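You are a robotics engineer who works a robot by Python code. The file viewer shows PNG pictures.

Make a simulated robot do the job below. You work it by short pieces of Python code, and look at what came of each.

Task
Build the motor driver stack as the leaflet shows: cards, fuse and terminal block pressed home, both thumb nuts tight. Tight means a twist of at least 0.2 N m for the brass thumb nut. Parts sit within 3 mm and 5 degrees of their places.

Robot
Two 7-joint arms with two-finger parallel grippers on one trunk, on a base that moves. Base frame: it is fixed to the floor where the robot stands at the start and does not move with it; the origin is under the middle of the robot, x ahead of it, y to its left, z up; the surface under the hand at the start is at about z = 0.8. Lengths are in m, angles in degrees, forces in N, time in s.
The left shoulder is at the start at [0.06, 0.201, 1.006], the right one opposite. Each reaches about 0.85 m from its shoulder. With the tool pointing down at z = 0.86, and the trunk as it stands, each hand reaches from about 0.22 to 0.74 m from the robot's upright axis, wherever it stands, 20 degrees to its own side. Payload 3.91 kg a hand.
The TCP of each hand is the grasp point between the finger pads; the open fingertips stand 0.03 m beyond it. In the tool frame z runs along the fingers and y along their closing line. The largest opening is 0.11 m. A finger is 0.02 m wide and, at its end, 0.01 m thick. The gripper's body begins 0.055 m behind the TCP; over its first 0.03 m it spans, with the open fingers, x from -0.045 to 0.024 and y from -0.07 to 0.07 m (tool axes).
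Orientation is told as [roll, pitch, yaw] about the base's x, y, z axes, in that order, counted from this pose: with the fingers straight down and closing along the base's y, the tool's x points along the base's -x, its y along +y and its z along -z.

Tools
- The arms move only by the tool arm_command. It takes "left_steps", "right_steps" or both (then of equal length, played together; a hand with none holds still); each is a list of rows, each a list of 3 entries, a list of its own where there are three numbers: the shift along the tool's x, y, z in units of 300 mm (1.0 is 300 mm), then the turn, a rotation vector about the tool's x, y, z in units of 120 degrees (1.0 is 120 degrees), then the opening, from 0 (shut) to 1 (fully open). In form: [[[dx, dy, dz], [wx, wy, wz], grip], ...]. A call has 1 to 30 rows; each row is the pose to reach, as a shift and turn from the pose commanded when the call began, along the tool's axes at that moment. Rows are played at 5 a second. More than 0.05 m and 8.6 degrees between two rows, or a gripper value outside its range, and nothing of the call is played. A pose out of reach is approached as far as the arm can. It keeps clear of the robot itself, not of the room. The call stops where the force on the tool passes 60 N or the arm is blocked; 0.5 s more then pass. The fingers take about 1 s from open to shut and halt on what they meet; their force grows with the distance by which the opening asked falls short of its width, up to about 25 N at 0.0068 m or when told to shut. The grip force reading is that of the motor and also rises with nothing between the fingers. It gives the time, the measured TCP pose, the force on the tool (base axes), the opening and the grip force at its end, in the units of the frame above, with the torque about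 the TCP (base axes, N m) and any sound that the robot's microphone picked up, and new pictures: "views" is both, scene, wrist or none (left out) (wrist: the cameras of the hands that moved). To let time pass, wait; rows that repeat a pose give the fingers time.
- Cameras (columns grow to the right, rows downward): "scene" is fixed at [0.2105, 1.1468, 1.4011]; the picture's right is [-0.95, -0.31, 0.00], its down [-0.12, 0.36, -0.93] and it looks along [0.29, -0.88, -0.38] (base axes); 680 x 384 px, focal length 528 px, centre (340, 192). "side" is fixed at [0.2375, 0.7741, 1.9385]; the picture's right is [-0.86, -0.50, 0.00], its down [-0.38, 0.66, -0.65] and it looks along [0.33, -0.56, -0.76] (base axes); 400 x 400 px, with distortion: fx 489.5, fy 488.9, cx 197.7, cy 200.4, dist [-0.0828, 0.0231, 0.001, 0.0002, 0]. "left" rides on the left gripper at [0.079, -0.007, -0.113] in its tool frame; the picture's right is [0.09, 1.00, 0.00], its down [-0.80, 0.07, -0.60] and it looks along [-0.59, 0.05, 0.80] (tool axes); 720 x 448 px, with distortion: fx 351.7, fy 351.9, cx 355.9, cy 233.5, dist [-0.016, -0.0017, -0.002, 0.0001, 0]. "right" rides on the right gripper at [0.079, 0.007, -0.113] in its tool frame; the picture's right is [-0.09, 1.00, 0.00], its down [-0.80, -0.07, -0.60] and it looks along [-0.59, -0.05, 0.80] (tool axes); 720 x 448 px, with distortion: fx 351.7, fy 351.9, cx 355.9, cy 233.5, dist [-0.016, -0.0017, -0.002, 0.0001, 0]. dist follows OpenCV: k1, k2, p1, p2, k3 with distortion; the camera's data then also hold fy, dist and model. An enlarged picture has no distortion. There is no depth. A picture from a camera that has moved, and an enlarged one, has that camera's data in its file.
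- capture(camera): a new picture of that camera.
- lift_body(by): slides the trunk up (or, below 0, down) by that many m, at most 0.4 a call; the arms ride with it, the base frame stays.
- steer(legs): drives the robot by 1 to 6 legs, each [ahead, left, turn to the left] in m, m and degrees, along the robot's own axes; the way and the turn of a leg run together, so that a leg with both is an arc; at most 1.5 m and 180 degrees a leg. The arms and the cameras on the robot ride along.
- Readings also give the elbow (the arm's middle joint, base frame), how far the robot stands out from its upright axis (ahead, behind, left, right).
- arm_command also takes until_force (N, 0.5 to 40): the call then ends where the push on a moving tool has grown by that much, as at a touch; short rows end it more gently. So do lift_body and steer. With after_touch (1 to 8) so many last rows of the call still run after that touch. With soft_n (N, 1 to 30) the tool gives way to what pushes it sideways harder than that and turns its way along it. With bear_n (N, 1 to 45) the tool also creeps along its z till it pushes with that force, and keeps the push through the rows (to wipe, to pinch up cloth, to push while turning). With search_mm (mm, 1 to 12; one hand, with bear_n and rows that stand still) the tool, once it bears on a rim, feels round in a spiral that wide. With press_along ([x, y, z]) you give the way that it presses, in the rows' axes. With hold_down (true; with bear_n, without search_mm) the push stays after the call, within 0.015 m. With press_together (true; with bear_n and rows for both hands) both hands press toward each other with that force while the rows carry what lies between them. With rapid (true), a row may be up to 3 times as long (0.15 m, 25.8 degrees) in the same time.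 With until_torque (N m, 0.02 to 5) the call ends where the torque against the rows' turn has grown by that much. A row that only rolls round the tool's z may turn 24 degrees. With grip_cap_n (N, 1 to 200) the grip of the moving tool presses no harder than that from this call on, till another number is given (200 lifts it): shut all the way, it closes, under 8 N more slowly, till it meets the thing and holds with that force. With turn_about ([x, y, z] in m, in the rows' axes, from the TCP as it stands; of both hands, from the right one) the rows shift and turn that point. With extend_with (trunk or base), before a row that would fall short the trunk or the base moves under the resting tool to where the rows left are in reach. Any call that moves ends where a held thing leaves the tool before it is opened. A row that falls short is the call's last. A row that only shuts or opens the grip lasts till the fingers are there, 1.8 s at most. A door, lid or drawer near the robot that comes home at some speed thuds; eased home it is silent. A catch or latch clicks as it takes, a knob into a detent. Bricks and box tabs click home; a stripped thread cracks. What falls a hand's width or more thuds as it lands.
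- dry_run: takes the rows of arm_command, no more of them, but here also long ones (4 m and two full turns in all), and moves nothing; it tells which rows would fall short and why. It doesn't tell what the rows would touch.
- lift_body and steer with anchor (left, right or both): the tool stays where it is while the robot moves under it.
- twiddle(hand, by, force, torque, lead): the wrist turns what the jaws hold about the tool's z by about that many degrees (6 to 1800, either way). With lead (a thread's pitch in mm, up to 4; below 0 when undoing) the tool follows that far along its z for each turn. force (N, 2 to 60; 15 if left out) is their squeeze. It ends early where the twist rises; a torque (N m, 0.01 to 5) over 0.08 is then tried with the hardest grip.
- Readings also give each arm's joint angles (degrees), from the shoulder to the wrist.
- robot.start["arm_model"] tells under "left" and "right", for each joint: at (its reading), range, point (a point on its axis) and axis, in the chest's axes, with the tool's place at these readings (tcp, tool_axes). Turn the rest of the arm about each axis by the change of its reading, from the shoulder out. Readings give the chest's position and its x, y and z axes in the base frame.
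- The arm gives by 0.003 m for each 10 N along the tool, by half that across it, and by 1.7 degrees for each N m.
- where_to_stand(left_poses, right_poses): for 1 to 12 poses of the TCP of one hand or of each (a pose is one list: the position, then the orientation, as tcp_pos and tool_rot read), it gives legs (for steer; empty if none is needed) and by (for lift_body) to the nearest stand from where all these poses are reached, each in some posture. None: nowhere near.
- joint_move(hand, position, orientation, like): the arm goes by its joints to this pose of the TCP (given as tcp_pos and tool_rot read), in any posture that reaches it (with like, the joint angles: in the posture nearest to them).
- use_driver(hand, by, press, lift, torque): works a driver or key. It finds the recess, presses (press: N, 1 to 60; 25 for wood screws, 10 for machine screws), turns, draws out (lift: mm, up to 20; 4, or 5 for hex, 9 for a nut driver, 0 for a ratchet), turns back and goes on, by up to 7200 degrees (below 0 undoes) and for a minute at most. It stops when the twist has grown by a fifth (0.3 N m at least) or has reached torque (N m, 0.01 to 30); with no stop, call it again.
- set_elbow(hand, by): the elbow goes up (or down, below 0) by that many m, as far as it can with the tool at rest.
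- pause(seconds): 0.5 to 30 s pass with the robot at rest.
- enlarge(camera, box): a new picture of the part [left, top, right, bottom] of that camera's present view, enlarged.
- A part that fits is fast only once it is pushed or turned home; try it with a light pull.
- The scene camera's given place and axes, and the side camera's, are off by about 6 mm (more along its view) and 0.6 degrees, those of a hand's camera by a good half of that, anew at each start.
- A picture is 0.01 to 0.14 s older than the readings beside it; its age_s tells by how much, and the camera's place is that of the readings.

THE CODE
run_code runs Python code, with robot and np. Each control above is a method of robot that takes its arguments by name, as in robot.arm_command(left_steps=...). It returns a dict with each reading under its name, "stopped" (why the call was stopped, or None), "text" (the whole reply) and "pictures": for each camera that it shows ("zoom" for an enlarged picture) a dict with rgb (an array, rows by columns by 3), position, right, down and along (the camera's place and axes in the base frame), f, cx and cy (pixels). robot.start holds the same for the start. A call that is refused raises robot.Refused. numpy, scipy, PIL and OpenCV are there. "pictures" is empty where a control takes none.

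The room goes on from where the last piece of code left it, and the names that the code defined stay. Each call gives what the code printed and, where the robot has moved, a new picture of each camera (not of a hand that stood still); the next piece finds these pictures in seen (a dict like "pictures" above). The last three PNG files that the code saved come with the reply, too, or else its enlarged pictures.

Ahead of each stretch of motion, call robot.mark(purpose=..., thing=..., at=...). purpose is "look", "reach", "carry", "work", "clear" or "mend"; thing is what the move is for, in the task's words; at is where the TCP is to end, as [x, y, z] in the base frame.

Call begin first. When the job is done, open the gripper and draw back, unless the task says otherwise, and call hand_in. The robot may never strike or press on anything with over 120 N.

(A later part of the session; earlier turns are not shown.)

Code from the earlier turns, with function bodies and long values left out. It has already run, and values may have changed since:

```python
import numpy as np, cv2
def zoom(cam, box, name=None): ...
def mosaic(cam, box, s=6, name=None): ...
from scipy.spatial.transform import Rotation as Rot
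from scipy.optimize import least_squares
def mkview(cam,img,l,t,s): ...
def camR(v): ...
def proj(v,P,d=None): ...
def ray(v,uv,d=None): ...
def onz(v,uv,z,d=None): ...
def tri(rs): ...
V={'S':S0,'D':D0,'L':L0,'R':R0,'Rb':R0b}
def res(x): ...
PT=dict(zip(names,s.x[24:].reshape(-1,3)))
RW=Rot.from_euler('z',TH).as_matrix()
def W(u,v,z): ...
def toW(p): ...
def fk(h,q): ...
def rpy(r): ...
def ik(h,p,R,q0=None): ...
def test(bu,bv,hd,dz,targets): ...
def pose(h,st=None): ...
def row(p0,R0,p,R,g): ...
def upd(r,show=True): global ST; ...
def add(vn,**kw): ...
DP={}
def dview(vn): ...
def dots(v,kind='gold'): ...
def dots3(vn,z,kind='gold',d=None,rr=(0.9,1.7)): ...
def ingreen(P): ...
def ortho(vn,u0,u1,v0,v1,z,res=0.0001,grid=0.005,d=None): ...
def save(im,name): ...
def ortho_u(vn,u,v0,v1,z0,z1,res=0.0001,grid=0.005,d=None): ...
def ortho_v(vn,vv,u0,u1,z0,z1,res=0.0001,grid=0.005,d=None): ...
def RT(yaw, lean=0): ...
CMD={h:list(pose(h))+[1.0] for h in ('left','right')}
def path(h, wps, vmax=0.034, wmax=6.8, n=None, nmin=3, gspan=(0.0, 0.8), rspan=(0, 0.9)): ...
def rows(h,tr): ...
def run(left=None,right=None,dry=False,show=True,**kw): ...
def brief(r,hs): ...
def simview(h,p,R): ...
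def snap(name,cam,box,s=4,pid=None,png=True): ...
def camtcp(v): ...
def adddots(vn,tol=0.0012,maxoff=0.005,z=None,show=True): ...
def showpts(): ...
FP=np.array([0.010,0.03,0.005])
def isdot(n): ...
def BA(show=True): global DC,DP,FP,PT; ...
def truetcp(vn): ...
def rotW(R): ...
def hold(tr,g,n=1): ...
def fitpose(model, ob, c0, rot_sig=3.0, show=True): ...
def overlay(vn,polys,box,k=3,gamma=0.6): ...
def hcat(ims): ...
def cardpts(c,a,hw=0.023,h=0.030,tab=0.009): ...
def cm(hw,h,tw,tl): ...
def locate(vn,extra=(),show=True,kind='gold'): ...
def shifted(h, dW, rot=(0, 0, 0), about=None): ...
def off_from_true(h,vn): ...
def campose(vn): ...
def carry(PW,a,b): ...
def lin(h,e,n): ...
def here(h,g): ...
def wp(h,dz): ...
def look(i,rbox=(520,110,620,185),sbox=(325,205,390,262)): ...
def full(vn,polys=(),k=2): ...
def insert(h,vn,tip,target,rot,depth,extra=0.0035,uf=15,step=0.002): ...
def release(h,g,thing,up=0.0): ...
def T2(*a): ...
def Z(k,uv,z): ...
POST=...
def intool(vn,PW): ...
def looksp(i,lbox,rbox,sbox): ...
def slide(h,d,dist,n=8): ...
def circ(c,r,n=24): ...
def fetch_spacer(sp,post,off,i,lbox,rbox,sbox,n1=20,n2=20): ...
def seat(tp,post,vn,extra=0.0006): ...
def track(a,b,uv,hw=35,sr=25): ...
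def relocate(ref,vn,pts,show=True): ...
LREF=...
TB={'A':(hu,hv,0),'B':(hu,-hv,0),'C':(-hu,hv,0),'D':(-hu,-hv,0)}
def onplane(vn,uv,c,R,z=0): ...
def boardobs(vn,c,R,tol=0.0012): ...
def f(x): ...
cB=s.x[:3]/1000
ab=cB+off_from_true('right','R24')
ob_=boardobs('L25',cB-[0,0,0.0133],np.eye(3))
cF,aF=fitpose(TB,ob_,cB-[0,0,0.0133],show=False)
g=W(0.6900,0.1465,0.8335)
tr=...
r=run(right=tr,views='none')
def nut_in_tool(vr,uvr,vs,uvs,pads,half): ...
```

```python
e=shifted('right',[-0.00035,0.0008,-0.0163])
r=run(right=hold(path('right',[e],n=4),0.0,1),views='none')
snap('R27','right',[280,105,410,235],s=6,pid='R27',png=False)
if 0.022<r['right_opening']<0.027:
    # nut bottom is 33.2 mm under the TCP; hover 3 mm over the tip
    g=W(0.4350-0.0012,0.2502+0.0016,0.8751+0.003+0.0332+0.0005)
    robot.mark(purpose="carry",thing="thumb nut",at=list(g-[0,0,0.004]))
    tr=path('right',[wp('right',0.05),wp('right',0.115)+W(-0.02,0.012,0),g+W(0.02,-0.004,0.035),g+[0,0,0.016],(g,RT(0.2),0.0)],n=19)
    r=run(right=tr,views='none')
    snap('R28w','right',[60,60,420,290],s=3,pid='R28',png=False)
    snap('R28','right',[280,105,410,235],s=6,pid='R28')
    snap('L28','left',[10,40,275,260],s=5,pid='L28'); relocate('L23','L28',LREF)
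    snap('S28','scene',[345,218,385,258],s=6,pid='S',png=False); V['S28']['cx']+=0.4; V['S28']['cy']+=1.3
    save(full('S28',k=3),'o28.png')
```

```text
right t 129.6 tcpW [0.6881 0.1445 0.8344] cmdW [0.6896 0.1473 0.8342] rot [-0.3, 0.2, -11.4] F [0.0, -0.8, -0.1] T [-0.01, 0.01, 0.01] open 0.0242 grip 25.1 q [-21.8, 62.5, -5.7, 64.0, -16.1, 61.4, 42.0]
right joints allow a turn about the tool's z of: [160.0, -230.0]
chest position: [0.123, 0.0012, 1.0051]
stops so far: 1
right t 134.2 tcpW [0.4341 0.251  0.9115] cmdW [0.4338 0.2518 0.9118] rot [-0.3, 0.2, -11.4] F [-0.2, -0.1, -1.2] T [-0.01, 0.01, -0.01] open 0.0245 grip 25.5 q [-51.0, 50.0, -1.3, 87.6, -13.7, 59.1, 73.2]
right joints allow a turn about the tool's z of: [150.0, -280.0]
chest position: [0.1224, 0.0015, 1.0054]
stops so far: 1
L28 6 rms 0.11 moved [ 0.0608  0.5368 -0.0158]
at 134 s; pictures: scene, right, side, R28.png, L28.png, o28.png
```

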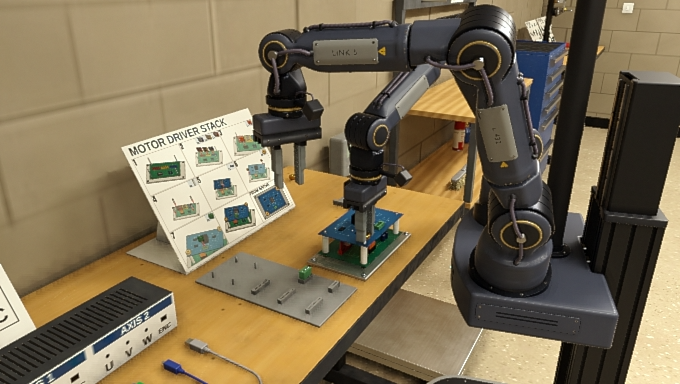

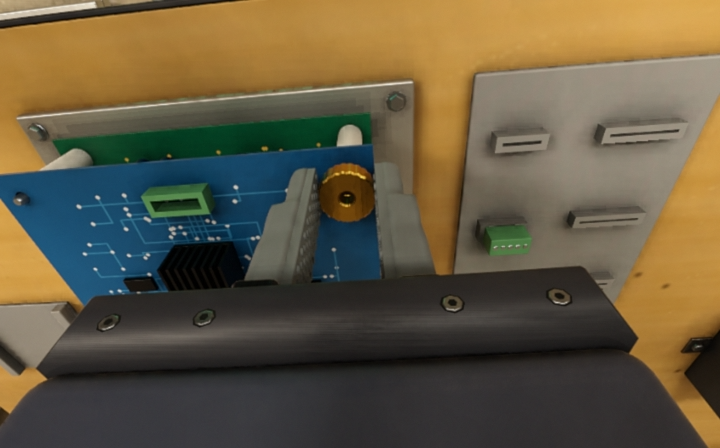

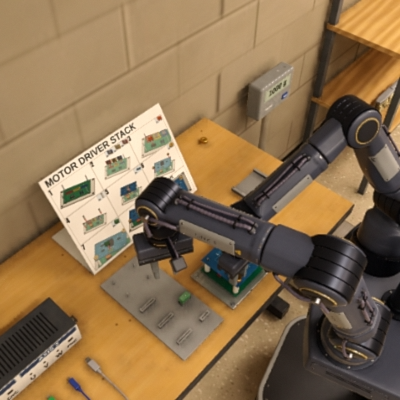

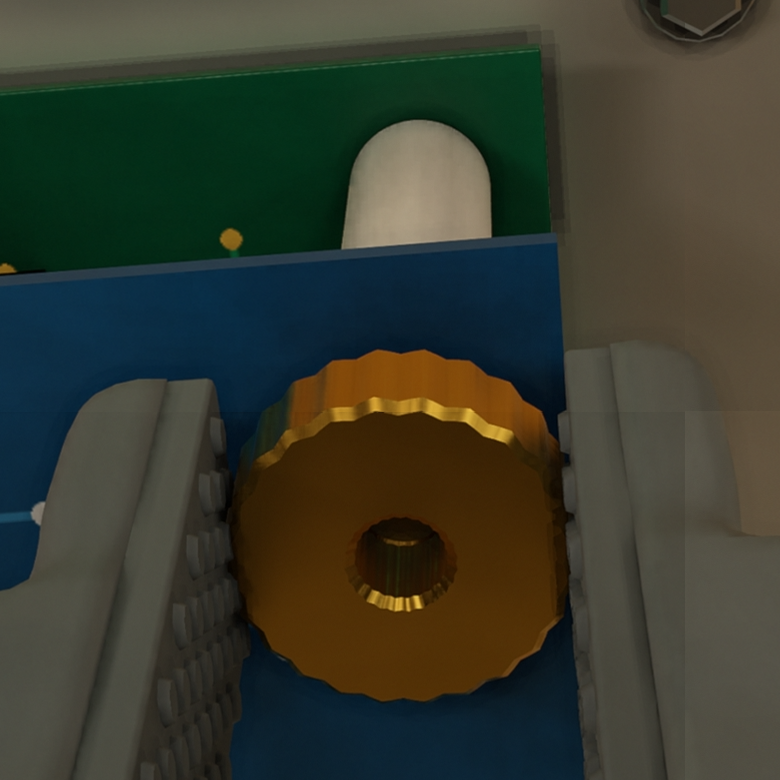

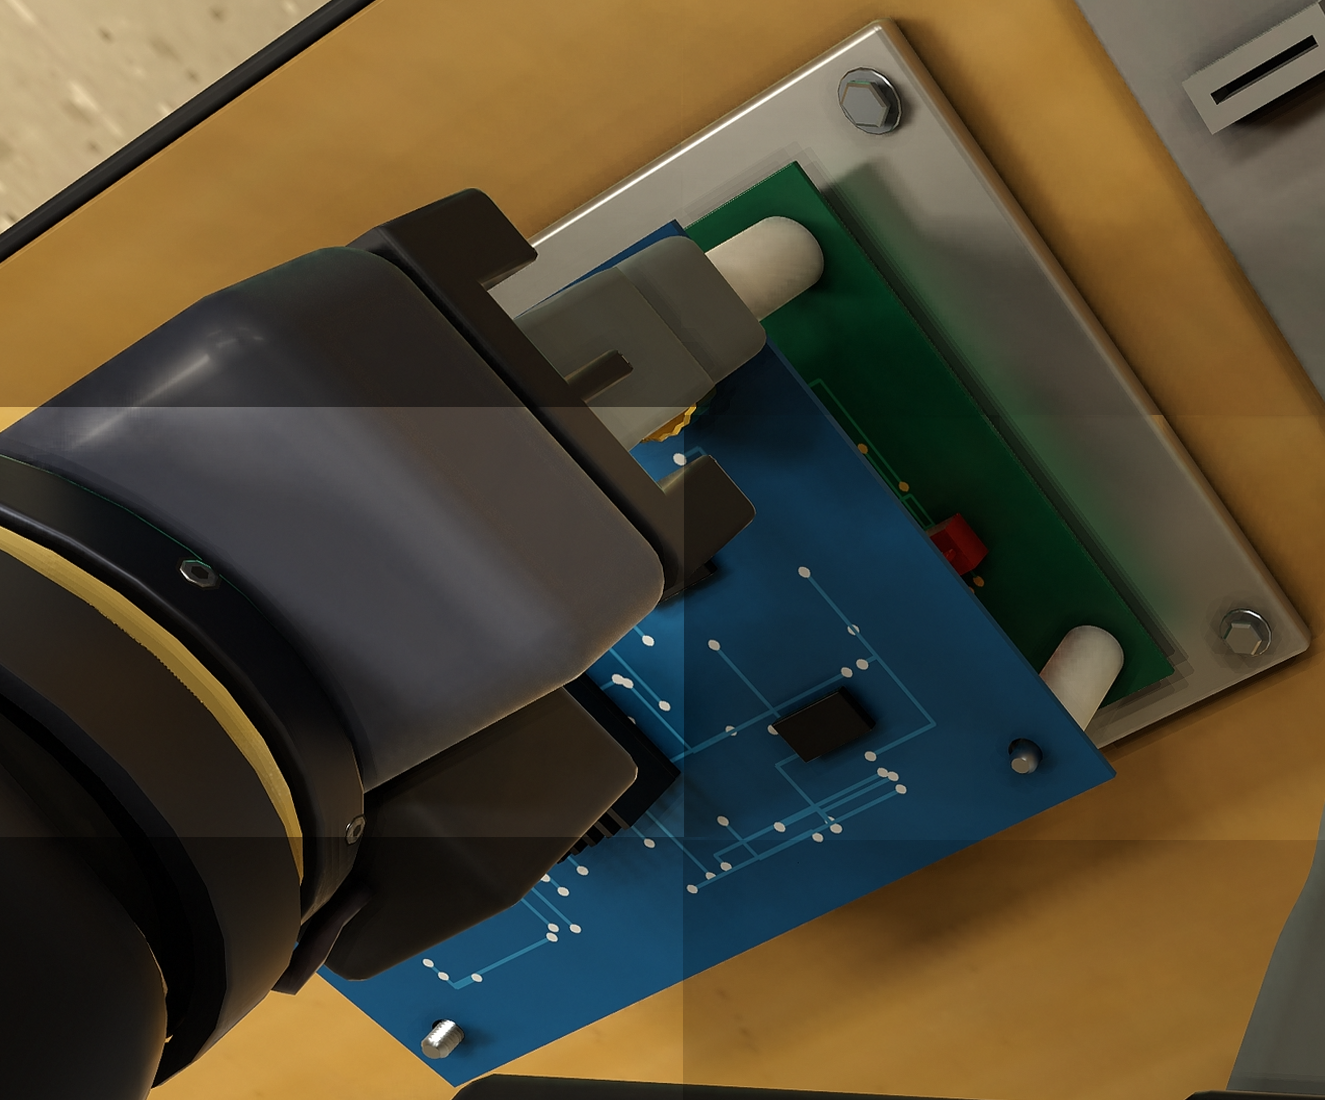

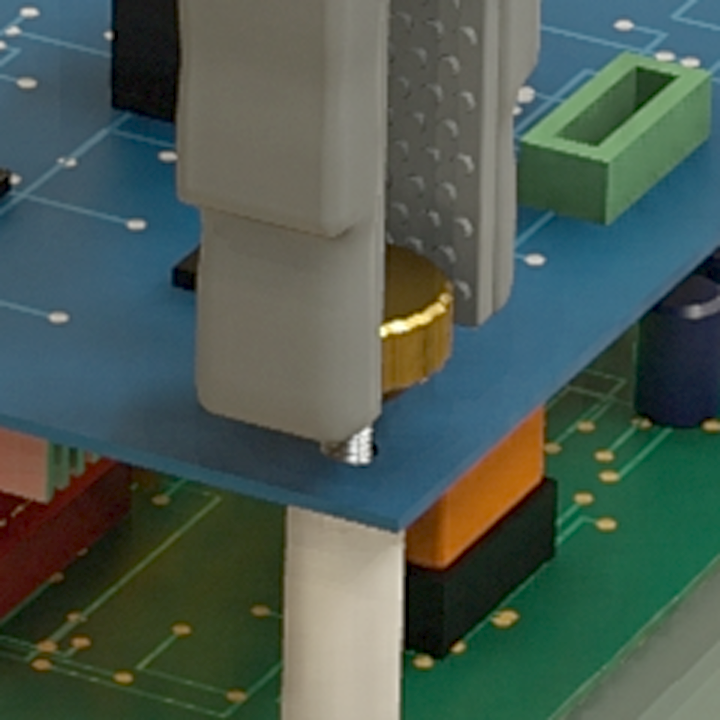

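```python
def boardpose(vn,z=0.8683):
    ob_=boardobs(vn,np.array([0.4841,0.1652,z]),np.eye(3))
    def f(x):
        R=Rot.from_euler('z',x[2],degrees=True).as_matrix(); c=np.array([x[0]/1000,x[1]/1000,z])
        return np.concatenate([proj(V[k],RW@(c+R@np.array(TB[n])),dview(k))-uv for k,n,uv,sg in ob_])
    s=least_squares(f,[484,165,0]); print(vn,len(ob_),'board',s.x.round(2),'rms',np.sqrt((s.fun**2).mean()).round(2))
    return np.array([s.x[0]/1000,s.x[1]/1000,z]),Rot.from_euler('z',s.x[2],degrees=True).as_matrix()
cF,RF=boardpose('L25'); cF,RF=boardpose('L28')
def locate2(vn,more=()):
    DP[V[vn]['pid']]=np.zeros(6)
    ob_=boardobs(vn,cF,RF)
    locate(vn,extra=[(RW@(cF+RF@np.array(TB[n])),np.array(uv)) for k,n,uv,sg in ob_]+list(more))
    print(len(ob_),'white')
locate2('R28w')
print('gC',Z('R28',(540,49),0.8198),'spacer foot',Z('R28',(417,120),0.8206))
p,R=truetcp('R28'); print(toW(p),rotW(R))
for zt in (0.0195,0.0205,0.0215):
    o,w=ray(V['R28'],(401,564),dview('R28')); o=(o-p)@R; w=w@R; n=o+w*(zt-o[2])/w[2]; print(n*1000,(toW(p+R@(n+[0,0,0.0127]))-POST['C'])*1000)
    zz=(p+R@n)[2]-0.0007; print('  dia',np.linalg.norm(Z('R28',(229,545),zz)-Z('R28',(573,540),zz)))
PP=[circ(toW(p+R@np.array([0,0,0.0205+0.0007])),0.0129,36),circ(POST['C']-[0,0,0.0066],0.003,12)]
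save(hcat([full('S28',PP,k=3),full('R28',PP,k=1)]),'o29.png')
```

```text
L25 33 board [483.79 165.04  -0.03] rms 0.47
L28 12 board [483.64 165.06   0.  ] rms 0.53
R28w 34 pts rms 0.41 dp [-1.73 -0.45  0.21] [-0.16  0.22  0.01]
31 white
gC [0.422  0.2633 0.8198] spacer foot [0.4276 0.2509 0.8206]
[0.4348 0.2503 0.9115] [-0.1752  0.0149  0.1105]
[-0.182  0.054 19.5  ] [-0.0528  0.0674  4.1641]
  dia 0.024863011049502035
[-0.7781 -0.0268 20.5   ] [ 0.5432 -0.0154  3.1642]
  dia 0.025051056519217883
[-1.3743 -0.1076 21.5   ] [ 1.1393 -0.0981  2.1643]
  dia 0.02523910198893367
at 134 s; pictures: o29.png
```

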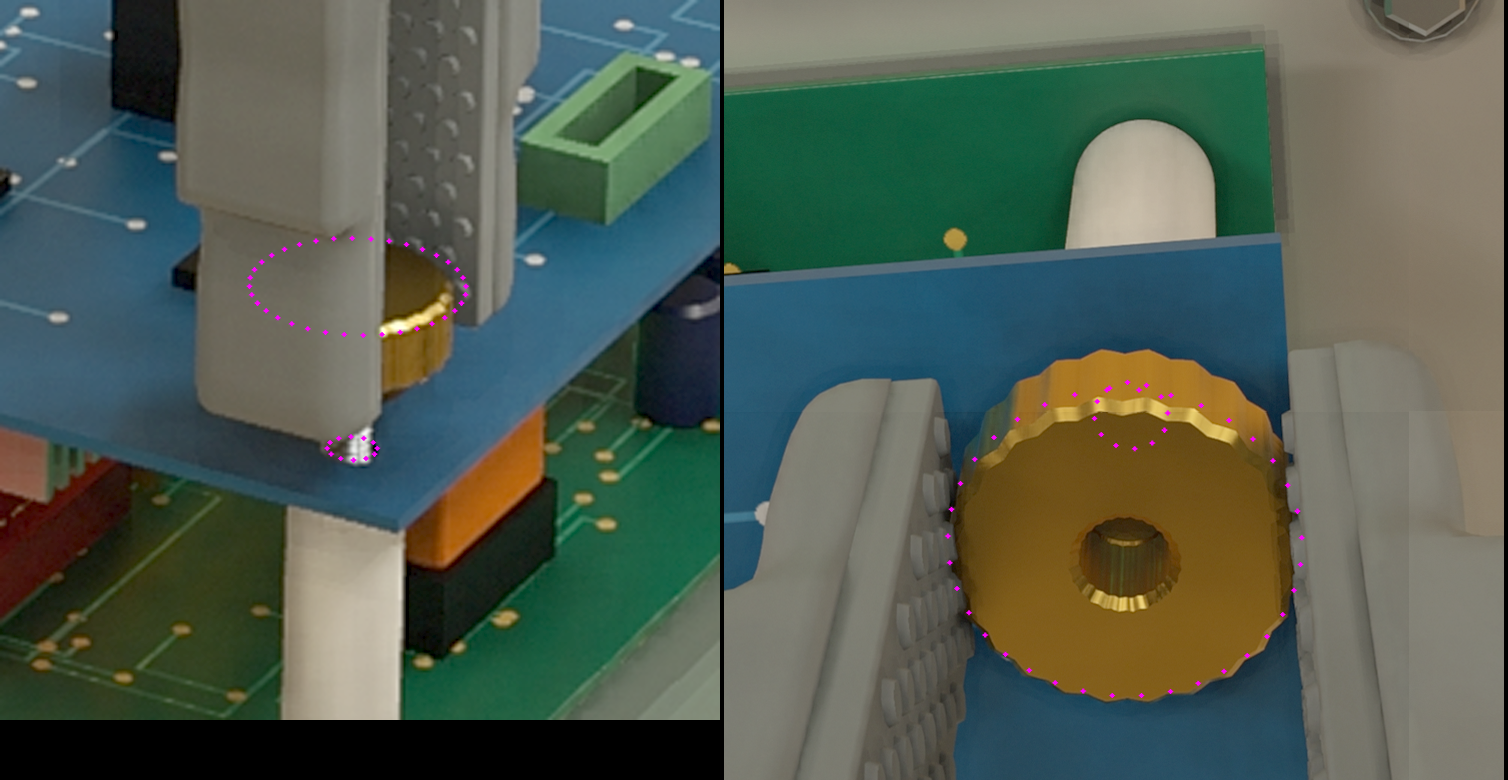

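```python
def padpts(p,R,half):
    return np.array([toW(p+R@np.array([sx*0.0105,sy*half,z])) for sx in(-1,1) for sy in(-1,1) for z in (FP[1],0.02,0.01)])
PP=[padpts(p,R,0.0135),circ(toW(p+R@np.array([-0.0013,0,0.0214+0.0007])),0.0126,36),circ(POST['C']-[0,0,0.0066],0.003,12)]
p6,R6=truetcp('R26')
PQ=[padpts(p6,R6,0.0213),circ(toW(PT['nut1'])-[0,0,0.0007],0.0126,36)]
save(hcat([overlay('S28',PP,(50,50,190,170),k=6),overlay('S26',PQ,(60,90,210,210),k=6)]),'o30.png')
print(track('R27','R28',(401,564),hw=70))
```

```text
(array([401.0668, 564.1661]), np.float32(0.71784824))
at 134 s; pictures: o30.png
```

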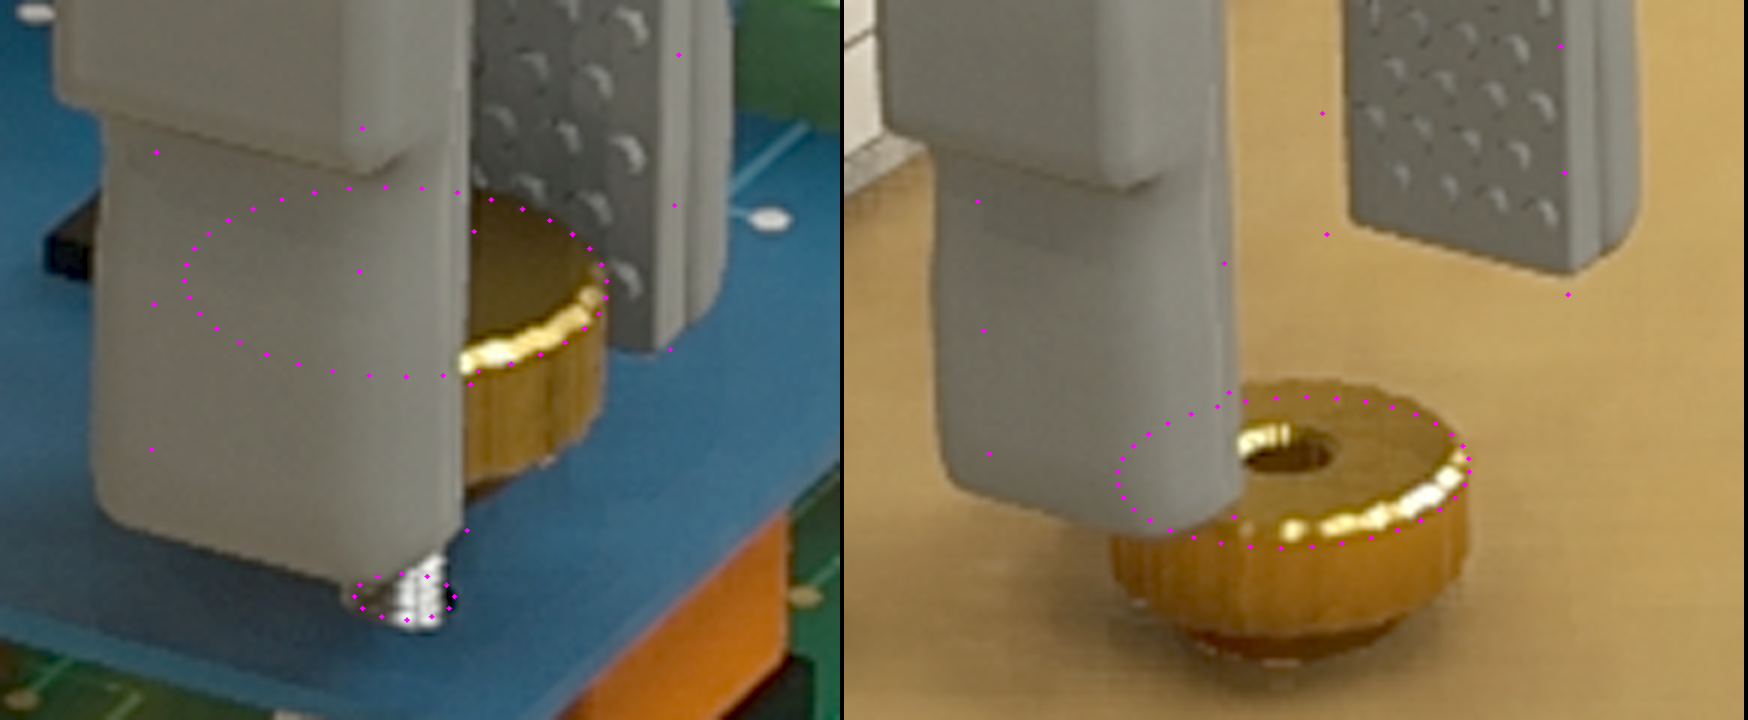

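```python
z0=CMD['right'][0][2]
tr=[shifted('right',[-0.0010,0.0001,-z]) for z in (0.0005,0.0013,0.0022,0.003,0.0038,0.0046,0.0054,0.0062)]
r=run(right=tr,until_force=5,views='none')
snap('R29w','right',[60,60,420,290],s=3,pid='R29',png=False); locate2('R29w')
p,R=truetcp('R29w'); print(toW(p),rotW(R))
snap('R29','right',[280,105,410,235],s=6,pid='R29',png=False)
snap('S29','scene',[345,218,385,258],s=6,pid='S',png=False); V['S29']['cx']+=0.4; V['S29']['cy']+=1.3
save(hcat([full('S29',k=3),full('R29',k=1)]),'o31.png')
```

```text
right t 136.0 tcpW [0.4341 0.2509 0.9056] cmdW [0.4328 0.2519 0.9056] rot [-0.2, 0.1, -11.4] F [1.4, 0.6, 1.4] T [0.04, -0.02, 0.01] open 0.0245 grip 24.9 q [-51.0, 50.3, -1.4, 88.2, -13.8, 58.0, 73.4]
right joints allow a turn about the tool's z of: [150.0, -280.0]
chest position: [0.1225, 0.0016, 1.0054]
stops so far: 1
R29w 31 pts rms 0.42 dp [-1.96 -1.42  0.11] [-0.2   0.21 -0.1 ]
28 white
[0.434  0.2501 0.9064] [-0.0176 -0.0885  0.0986]
at 136 s; pictures: scene, right, side, o31.png
```

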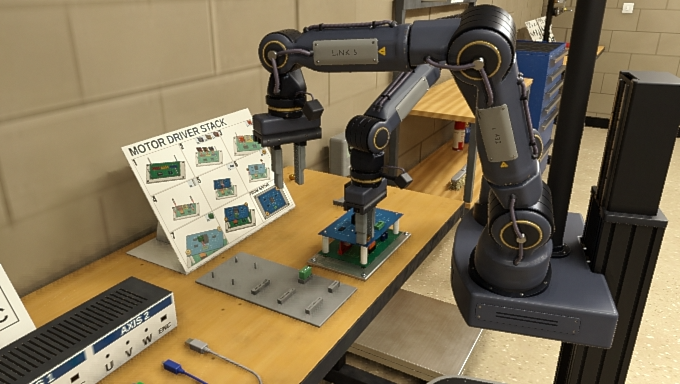

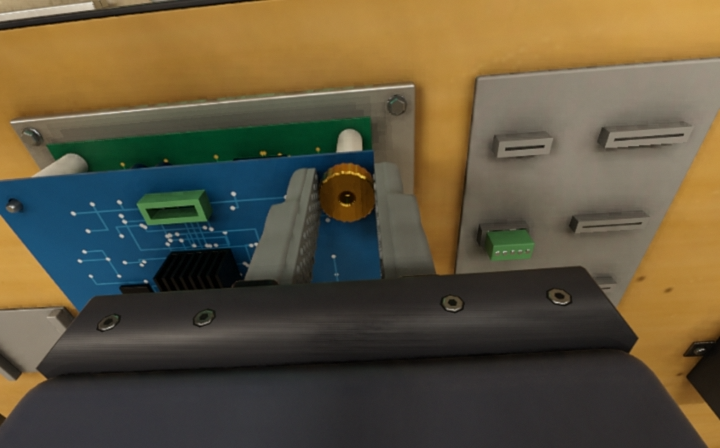

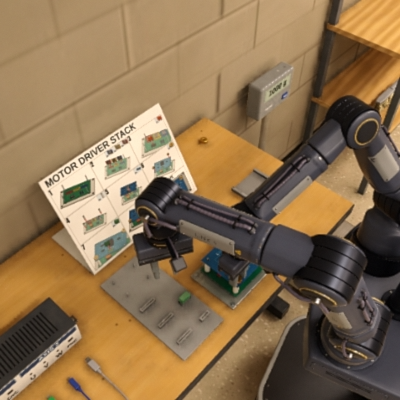

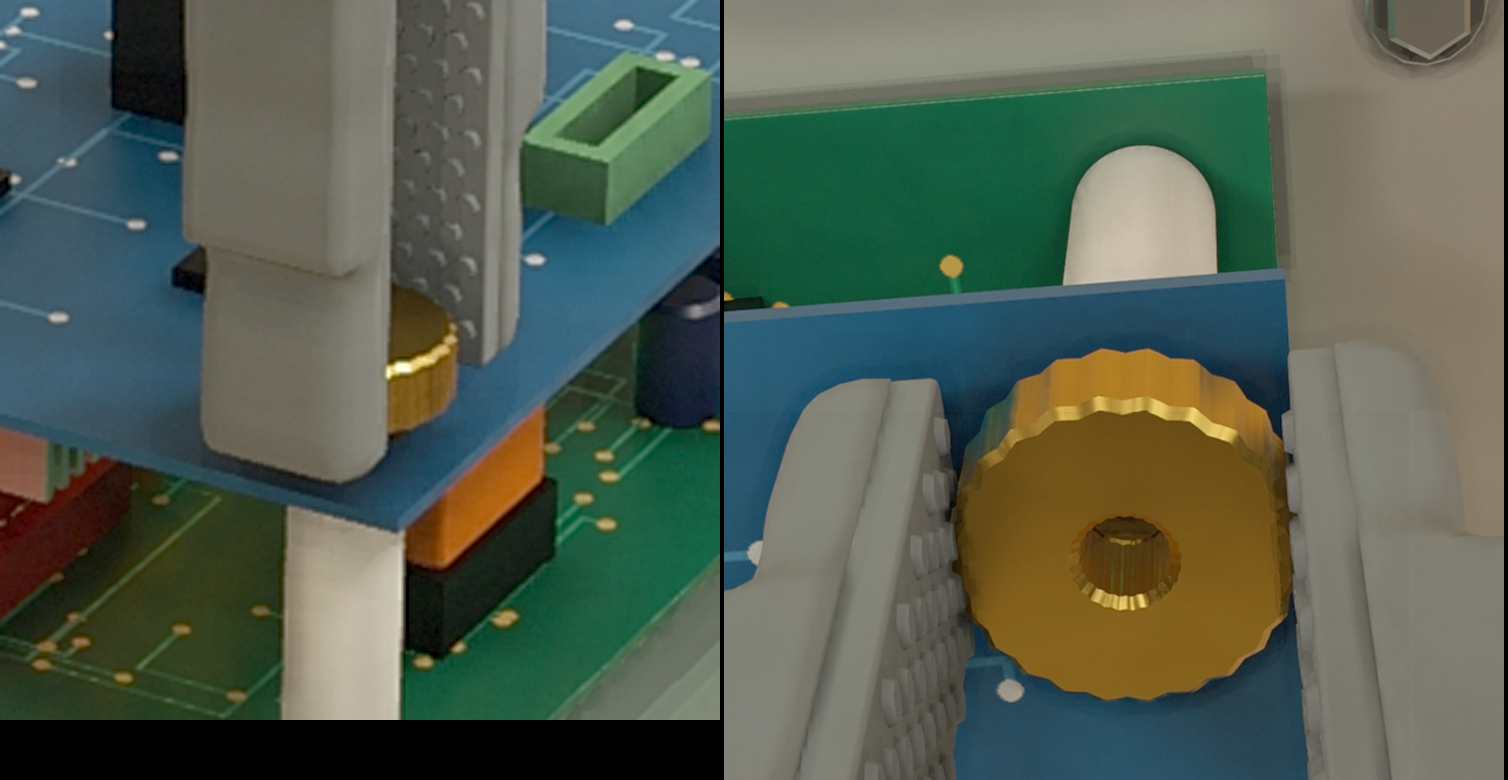

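```python
robot.mark(purpose="work",thing="thumb nut",at=list(W(0.435,0.2502,0.9025)))
def spin(h,ang,n,about=(0,0,0),dz=0.0):
    p,R,g=CMD[h]; a=p+R@np.array(about); out=[]
    for i in range(1,n+1):
        Rn=R@Rot.from_euler('z',ang*i/n,degrees=True).as_matrix()
        out.append((a-Rn@np.array(about)+R[:,2]*dz*i/n,Rn,g))
    return out
r=run(right=spin('right',120,15,(-0.0009,0,0),0.0008),until_torque=0.15,views='none')
snap('R30w','right',[100,0,620,280],s=2,pid='R30',png=True); locate2('R30w')
p,R=truetcp('R30w'); print(toW(p),rotW(R))
```

```text
right t 139.4 tcpW [0.4354 0.2519 0.9066] cmdW [0.4341 0.2527 0.9048] rot [0.0, 0.3, -131.2] F [4.3, 2.6, 3.1] T [0.07, -0.04, 0.05] open 0.0245 grip 25.2 q [-73.5, 56.8, -37.1, 88.1, 19.7, 58.6, 168.2]
right joints allow a turn about the tool's z of: [30.0, -360.0]
chest position: [0.1228, 0.002, 1.0049]
stops so far: 1
R30w 12 pts rms 0.15 dp [-0.06  1.61  1.44] [-0.03  0.04 -0.2 ]
12 white
[0.4358 0.2511 0.9063] [  -0.0868    0.1985 -119.7227]
at 139 s; pictures: scene, right, side, R30w.png
```

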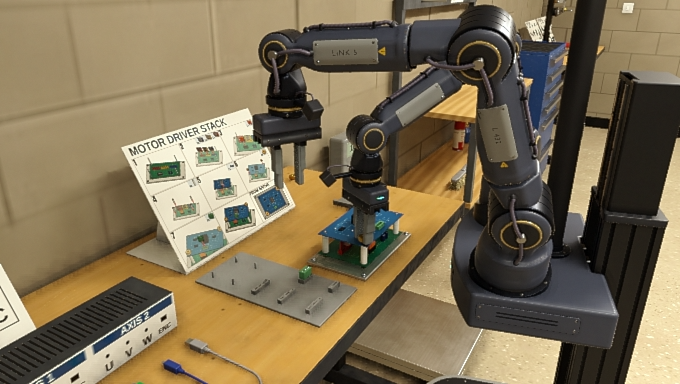

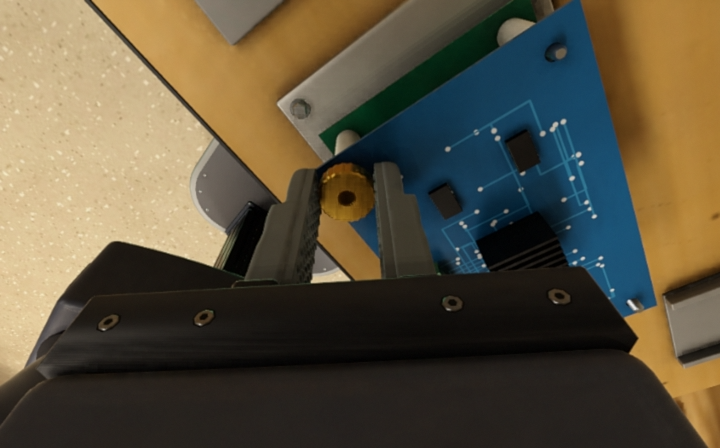

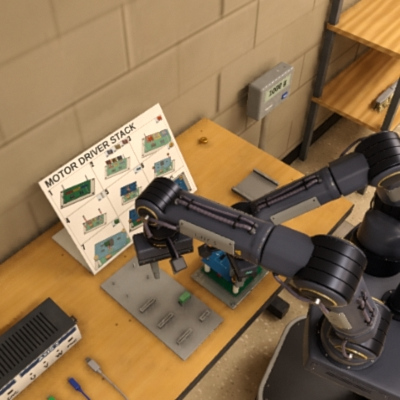

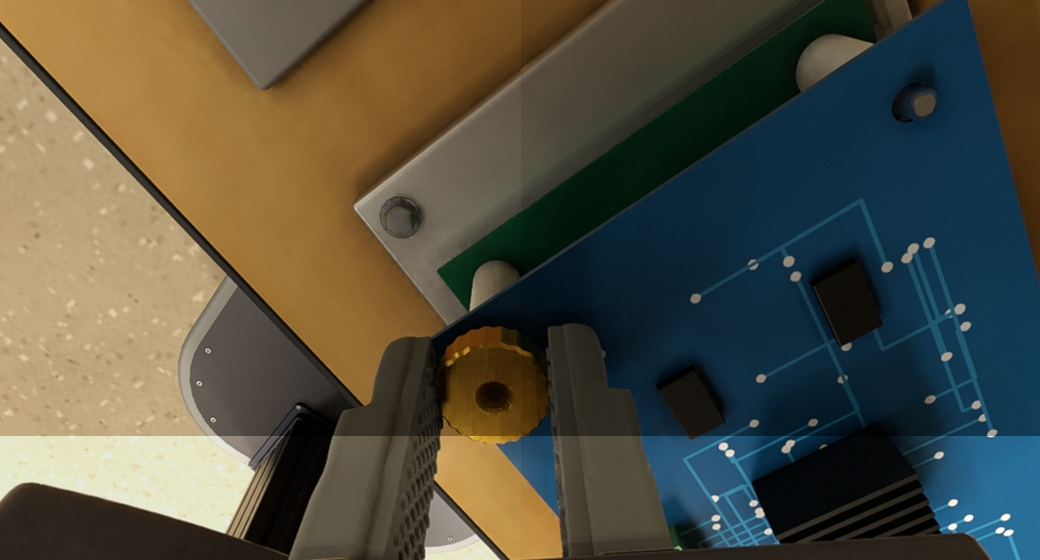

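```python
p0,R0_,_=CMD['right']; pc=W(0.4342,0.2521,0.9048)
tr=[(p0,R0_,0.30)]+[(pc,R0_@Rot.from_euler('z',-a,degrees=True).as_matrix(),0.30) for a in (6,22,44,66,88,106,120)]
r=run(right=tr,views='none')
r=upd(robot.twiddle(hand='right',by=1700,force=15,torque=0.3,lead=1.0))
```

```text
right t 142.7 tcpW [0.4362 0.251  0.9049] cmdW [0.4342 0.2521 0.9048] rot [-0.1, 0.0, -11.4] F [0.2, -0.3, 0.0] T [0.02, -0.01, 0.01] open 0.0332 grip 0.1 q [-56.9, 50.9, -10.6, 88.2, -5.8, 56.8, 67.0]
right joints allow a turn about the tool's z of: [150.0, -280.0]
chest position: [0.1228, 0.0017, 1.0046]
stops so far: 1
t: 201.7
left_tcp_pos: [0.5747, 0.3245, 1.0814]
left_tool_rot: [-0.3, -0.2, -42.0]
left_contact_force: [0.1, -0.1, -0.6]
left_mean force: [-0.05, 0.19, -0.04]
left_wrist_torque: [0.0, 0.0, -0.03]
left_opening: 0.029
left_finger_force: 0.0
left_joint angles: [1.7, 16.7, 3.1, 78.0, -20.8, 86.0, -42.0]
left_elbow: [0.2626, 0.3235, 1.3084]
right_tcp_pos: [0.4762, 0.1601, 0.9032]
right_tool_rot: [0.2, 0.1, -142.2]
right_contact_force: [0.8, 0.9, -0.2]
right_mean force: [-0.03, -0.41, -0.2]
right_wrist_torque: [-0.01, 0.0, 0.04]
right_opening: 0.0384
right_finger_force: 0.0
right_joint angles: [-78.8, 61.0, -46.3, 88.4, 29.2, 61.0, 172.4]
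right_elbow: [0.2363, 0.0191, 1.2584]
trunk travel left (down, up): [-0.45, 0.14]
robot x, y, heading: [0.1236, -0.0025, 2.8]
stands out: [0.526, 0.287, 0.38, 0.288]
chest position: [0.122, 0.0014, 1.0037]
chest axes: [[0.9987, 0.05, -0.0015], [-0.05, 0.9987, -0.0013], [0.0015, 0.0014, 1.0]]
stops so far: 1
fingers rolled: 1030.0
strokes: 7
at 202 s; pictures: scene, right, side
```

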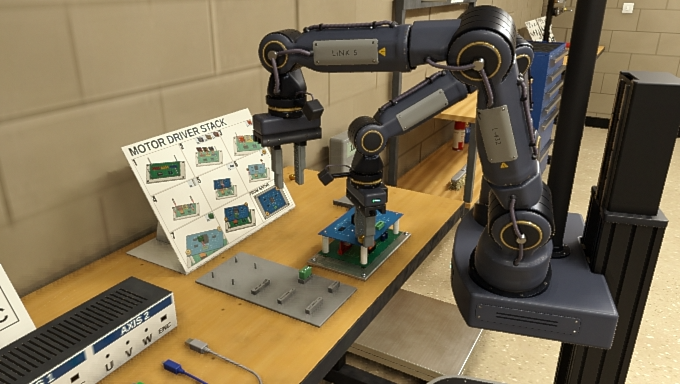

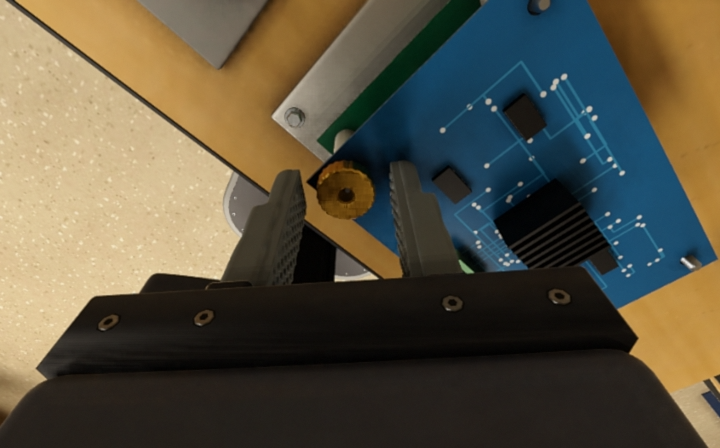

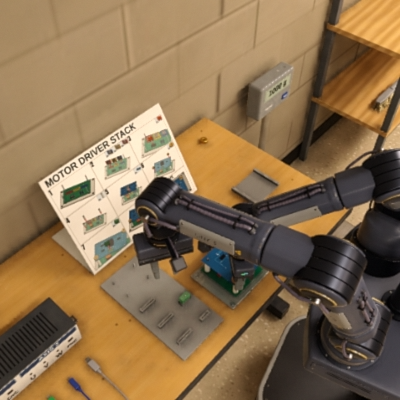

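```python
print({k:v for k,v in r.items() if k in('stopped',) or 'roll' in k or 'stro' in k or 'stop' in k})
CMD['right']=[*pose('right'),0.35]
snap('R31w','right',[100,0,620,280],s=2,pid='R31',png=False); locate2('R31w')
p,R=truetcp('R31w'); print(toW(p),rotW(R))
snap('R31','right',[280,105,410,235],s=6,pid='R31',png=False)
snap('S31','scene',[345,218,385,258],s=6,pid='S',png=False); V['S31']['cx']+=0.4; V['S31']['cy']+=1.3
PP=[circ(np.r_[POST['C'][:2],0.8683+0.0127-0.0007],0.0126,36)]
save(hcat([full('S31',PP,k=3),full('R31',PP,k=1)]),'o32.png')
```

```text
{'stopped': None, 'stops so far': 1, 'fingers rolled': 1030.0, 'strokes': 7}
R31w 16 pts rms 0.18 dp [ 0.92  0.14 -0.22] [ 0.03  0.05 -0.13]
16 white
[0.435  0.2496 0.9029] [   0.2304    0.1437 -130.6496]
at 202 s; pictures: o32.png
```

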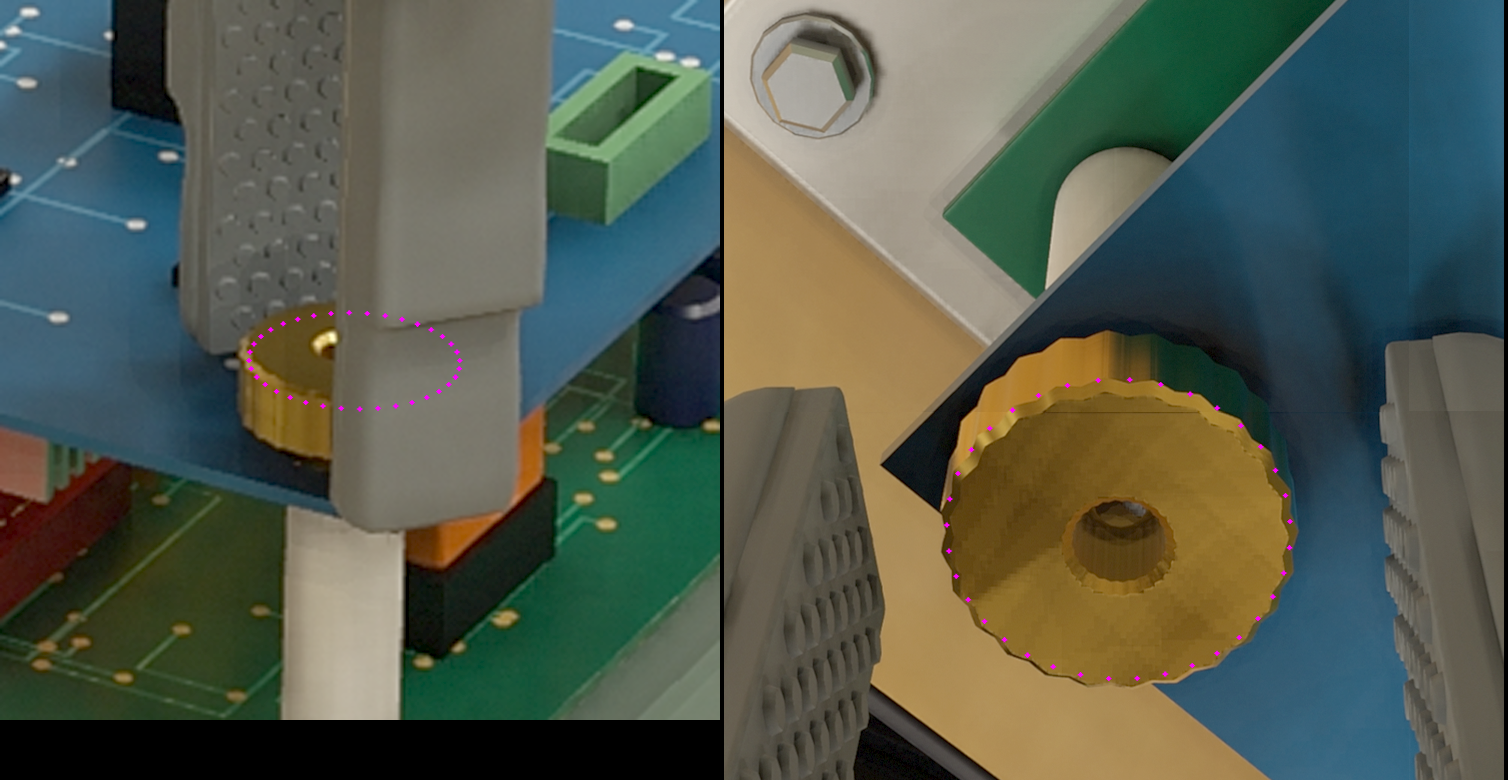

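```python
r=upd(robot.twiddle(hand='right',by=720,force=15,torque=0.3,lead=1.0))
```

```text
t: 255.8
left_tcp_pos: [0.5747, 0.3245, 1.0814]
left_tool_rot: [-0.3, -0.2, -42.0]
left_contact_force: [0.6, -0.6, -0.5]
left_mean force: [0.07, 0.08, -0.05]
left_wrist_torque: [0.03, 0.02, -0.01]
left_opening: 0.029
left_finger_force: 0.1
left_joint angles: [1.7, 16.6, 3.1, 78.1, -20.7, 86.0, -42.0]
left_elbow: [0.2626, 0.3235, 1.3084]
right_tcp_pos: [0.4759, 0.1607, 0.9039]
right_tool_rot: [-0.6, -0.3, 13.3]
right_contact_force: [0.6, 0.2, -0.1]
right_mean force: [0.16, -0.17, -0.4]
right_wrist_torque: [0.03, -0.01, -0.03]
right_opening: 0.0385
right_finger_force: 0.2
right_joint angles: [-54.6, 50.9, -6.8, 88.0, -9.7, 57.1, 45.5]
right_elbow: [0.3336, -0.0641, 1.2809]
trunk travel left (down, up): [-0.449, 0.141]
robot x, y, heading: [0.1236, -0.0025, 2.8]
stands out: [0.526, 0.287, 0.38, 0.297]
chest position: [0.1222, 0.0013, 1.0037]
chest axes: [[0.9987, 0.05, -0.0017], [-0.05, 0.9987, -0.0012], [0.0017, 0.0013, 1.0]]
stops so far: 1
fingers rolled: 552.0
strokes: 6
stopped: it turns too hard, or the strokes slip, at about 0.20 N m
at 256 s; pictures: scene, right, side
```

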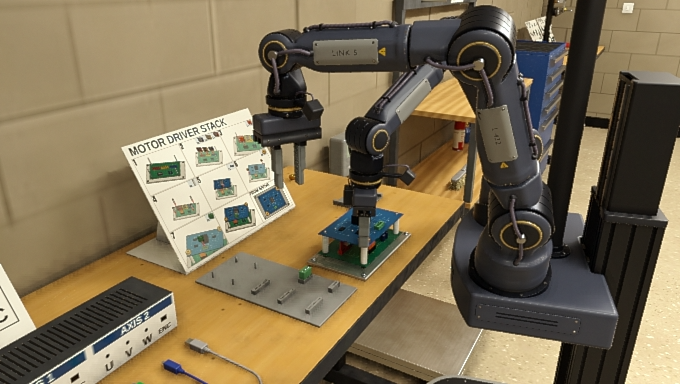

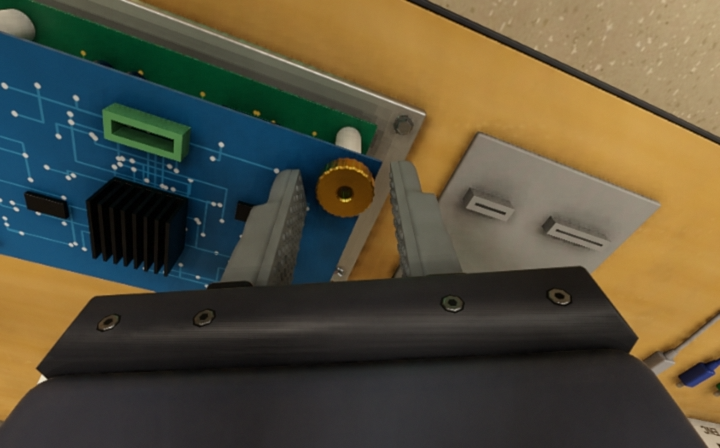

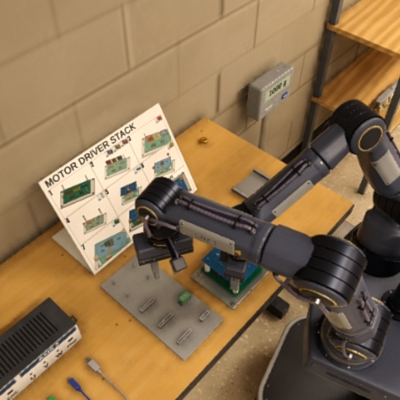

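```python
CMD['right']=[*pose('right'),0.35]
snap('R32w','right',[0,40,360,280],s=3,pid='R32',png=False); locate2('R32w')
p,R=truetcp('R32w'); print(toW(p),rotW(R),toW(CMD['right'][0]))
snap('R32','right',[280,105,410,235],s=6,pid='R32',png=False)
snap('S32','scene',[345,218,385,258],s=6,pid='S',png=False); V['S32']['cx']+=0.4; V['S32']['cy']+=1.3
save(hcat([full('S32',PP,k=3),full('R32',PP,k=1)]),'o33.png')
```

```text
R32w 34 pts rms 0.56 dp [-1.78 -0.73 -0.13] [-0.07  0.2   0.07]
31 white
[0.436  0.2515 0.9028] [-0.3166 -0.2659 24.832 ] [0.4343 0.2524 0.9039]
at 256 s; pictures: o33.png
```

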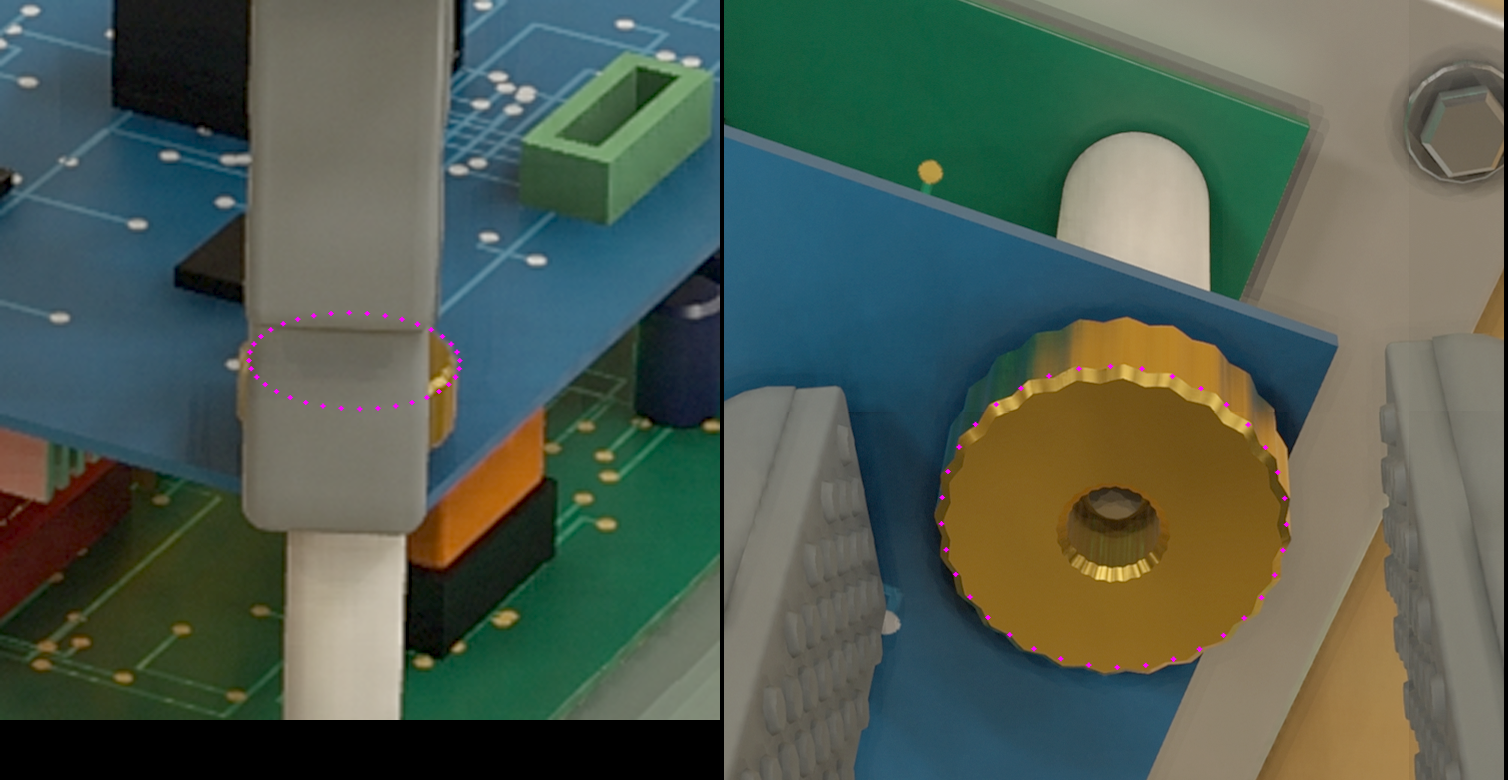

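```python
e=shifted('right',[-0.0008,-0.0012,-0.0015])
r=run(right=[e,(e[0],e[1],0.0)],views='none',grip_cap_n=200)
snap('R33a','right',[280,105,410,235],s=6,pid='R33a',png=False)
r=run(right=spin('right',24,8),until_torque=0.3,views='none')
r2=upd(robot.pause(seconds=0.5),False); print(r2['right_wrist_torque'],r2['right_tool_rot'],r2['right_contact_force'])
snap('R33','right',[280,105,410,235],s=6,pid='R33',png=False)
save(hcat([full('R33a',k=1),full('R33',k=1)]),'o34.png')
```

```text
right t 256.7 tcpW [0.4344 0.2514 0.9015] cmdW [0.4335 0.2512 0.9024] rot [-0.6, -0.3, 13.3] F [-0.4, 3.0, -0.2] T [0.08, 0.01, 0.02] open 0.0248 grip 24.9 q [-54.5, 50.9, -6.8, 88.4, -9.7, 56.8, 45.5]
right joints allow a turn about the tool's z of: [170.0, -250.0]
chest position: [0.1222, 0.0015, 1.0037]
stops so far: 1
right t 259.4 tcpW [0.4342 0.2514 0.9013] cmdW [0.4335 0.2512 0.9024] rot [-0.2, -0.3, -10.4] F [-1.4, 3.5, -0.2] T [0.1, 0.01, 0.09] open 0.0245 grip 25.0 q [-58.3, 51.3, -12.6, 88.5, -4.3, 56.2, 65.1]
right joints allow a turn about the tool's z of: [150.0, -280.0]
chest position: [0.1222, 0.0016, 1.0037]
stops so far: 1
[0.13, 0.0, 0.05] [-0.2, -0.3, -10.5] [-1.1, 3.9, 0.2]
at 260 s; pictures: scene, right, side, o34.png
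```

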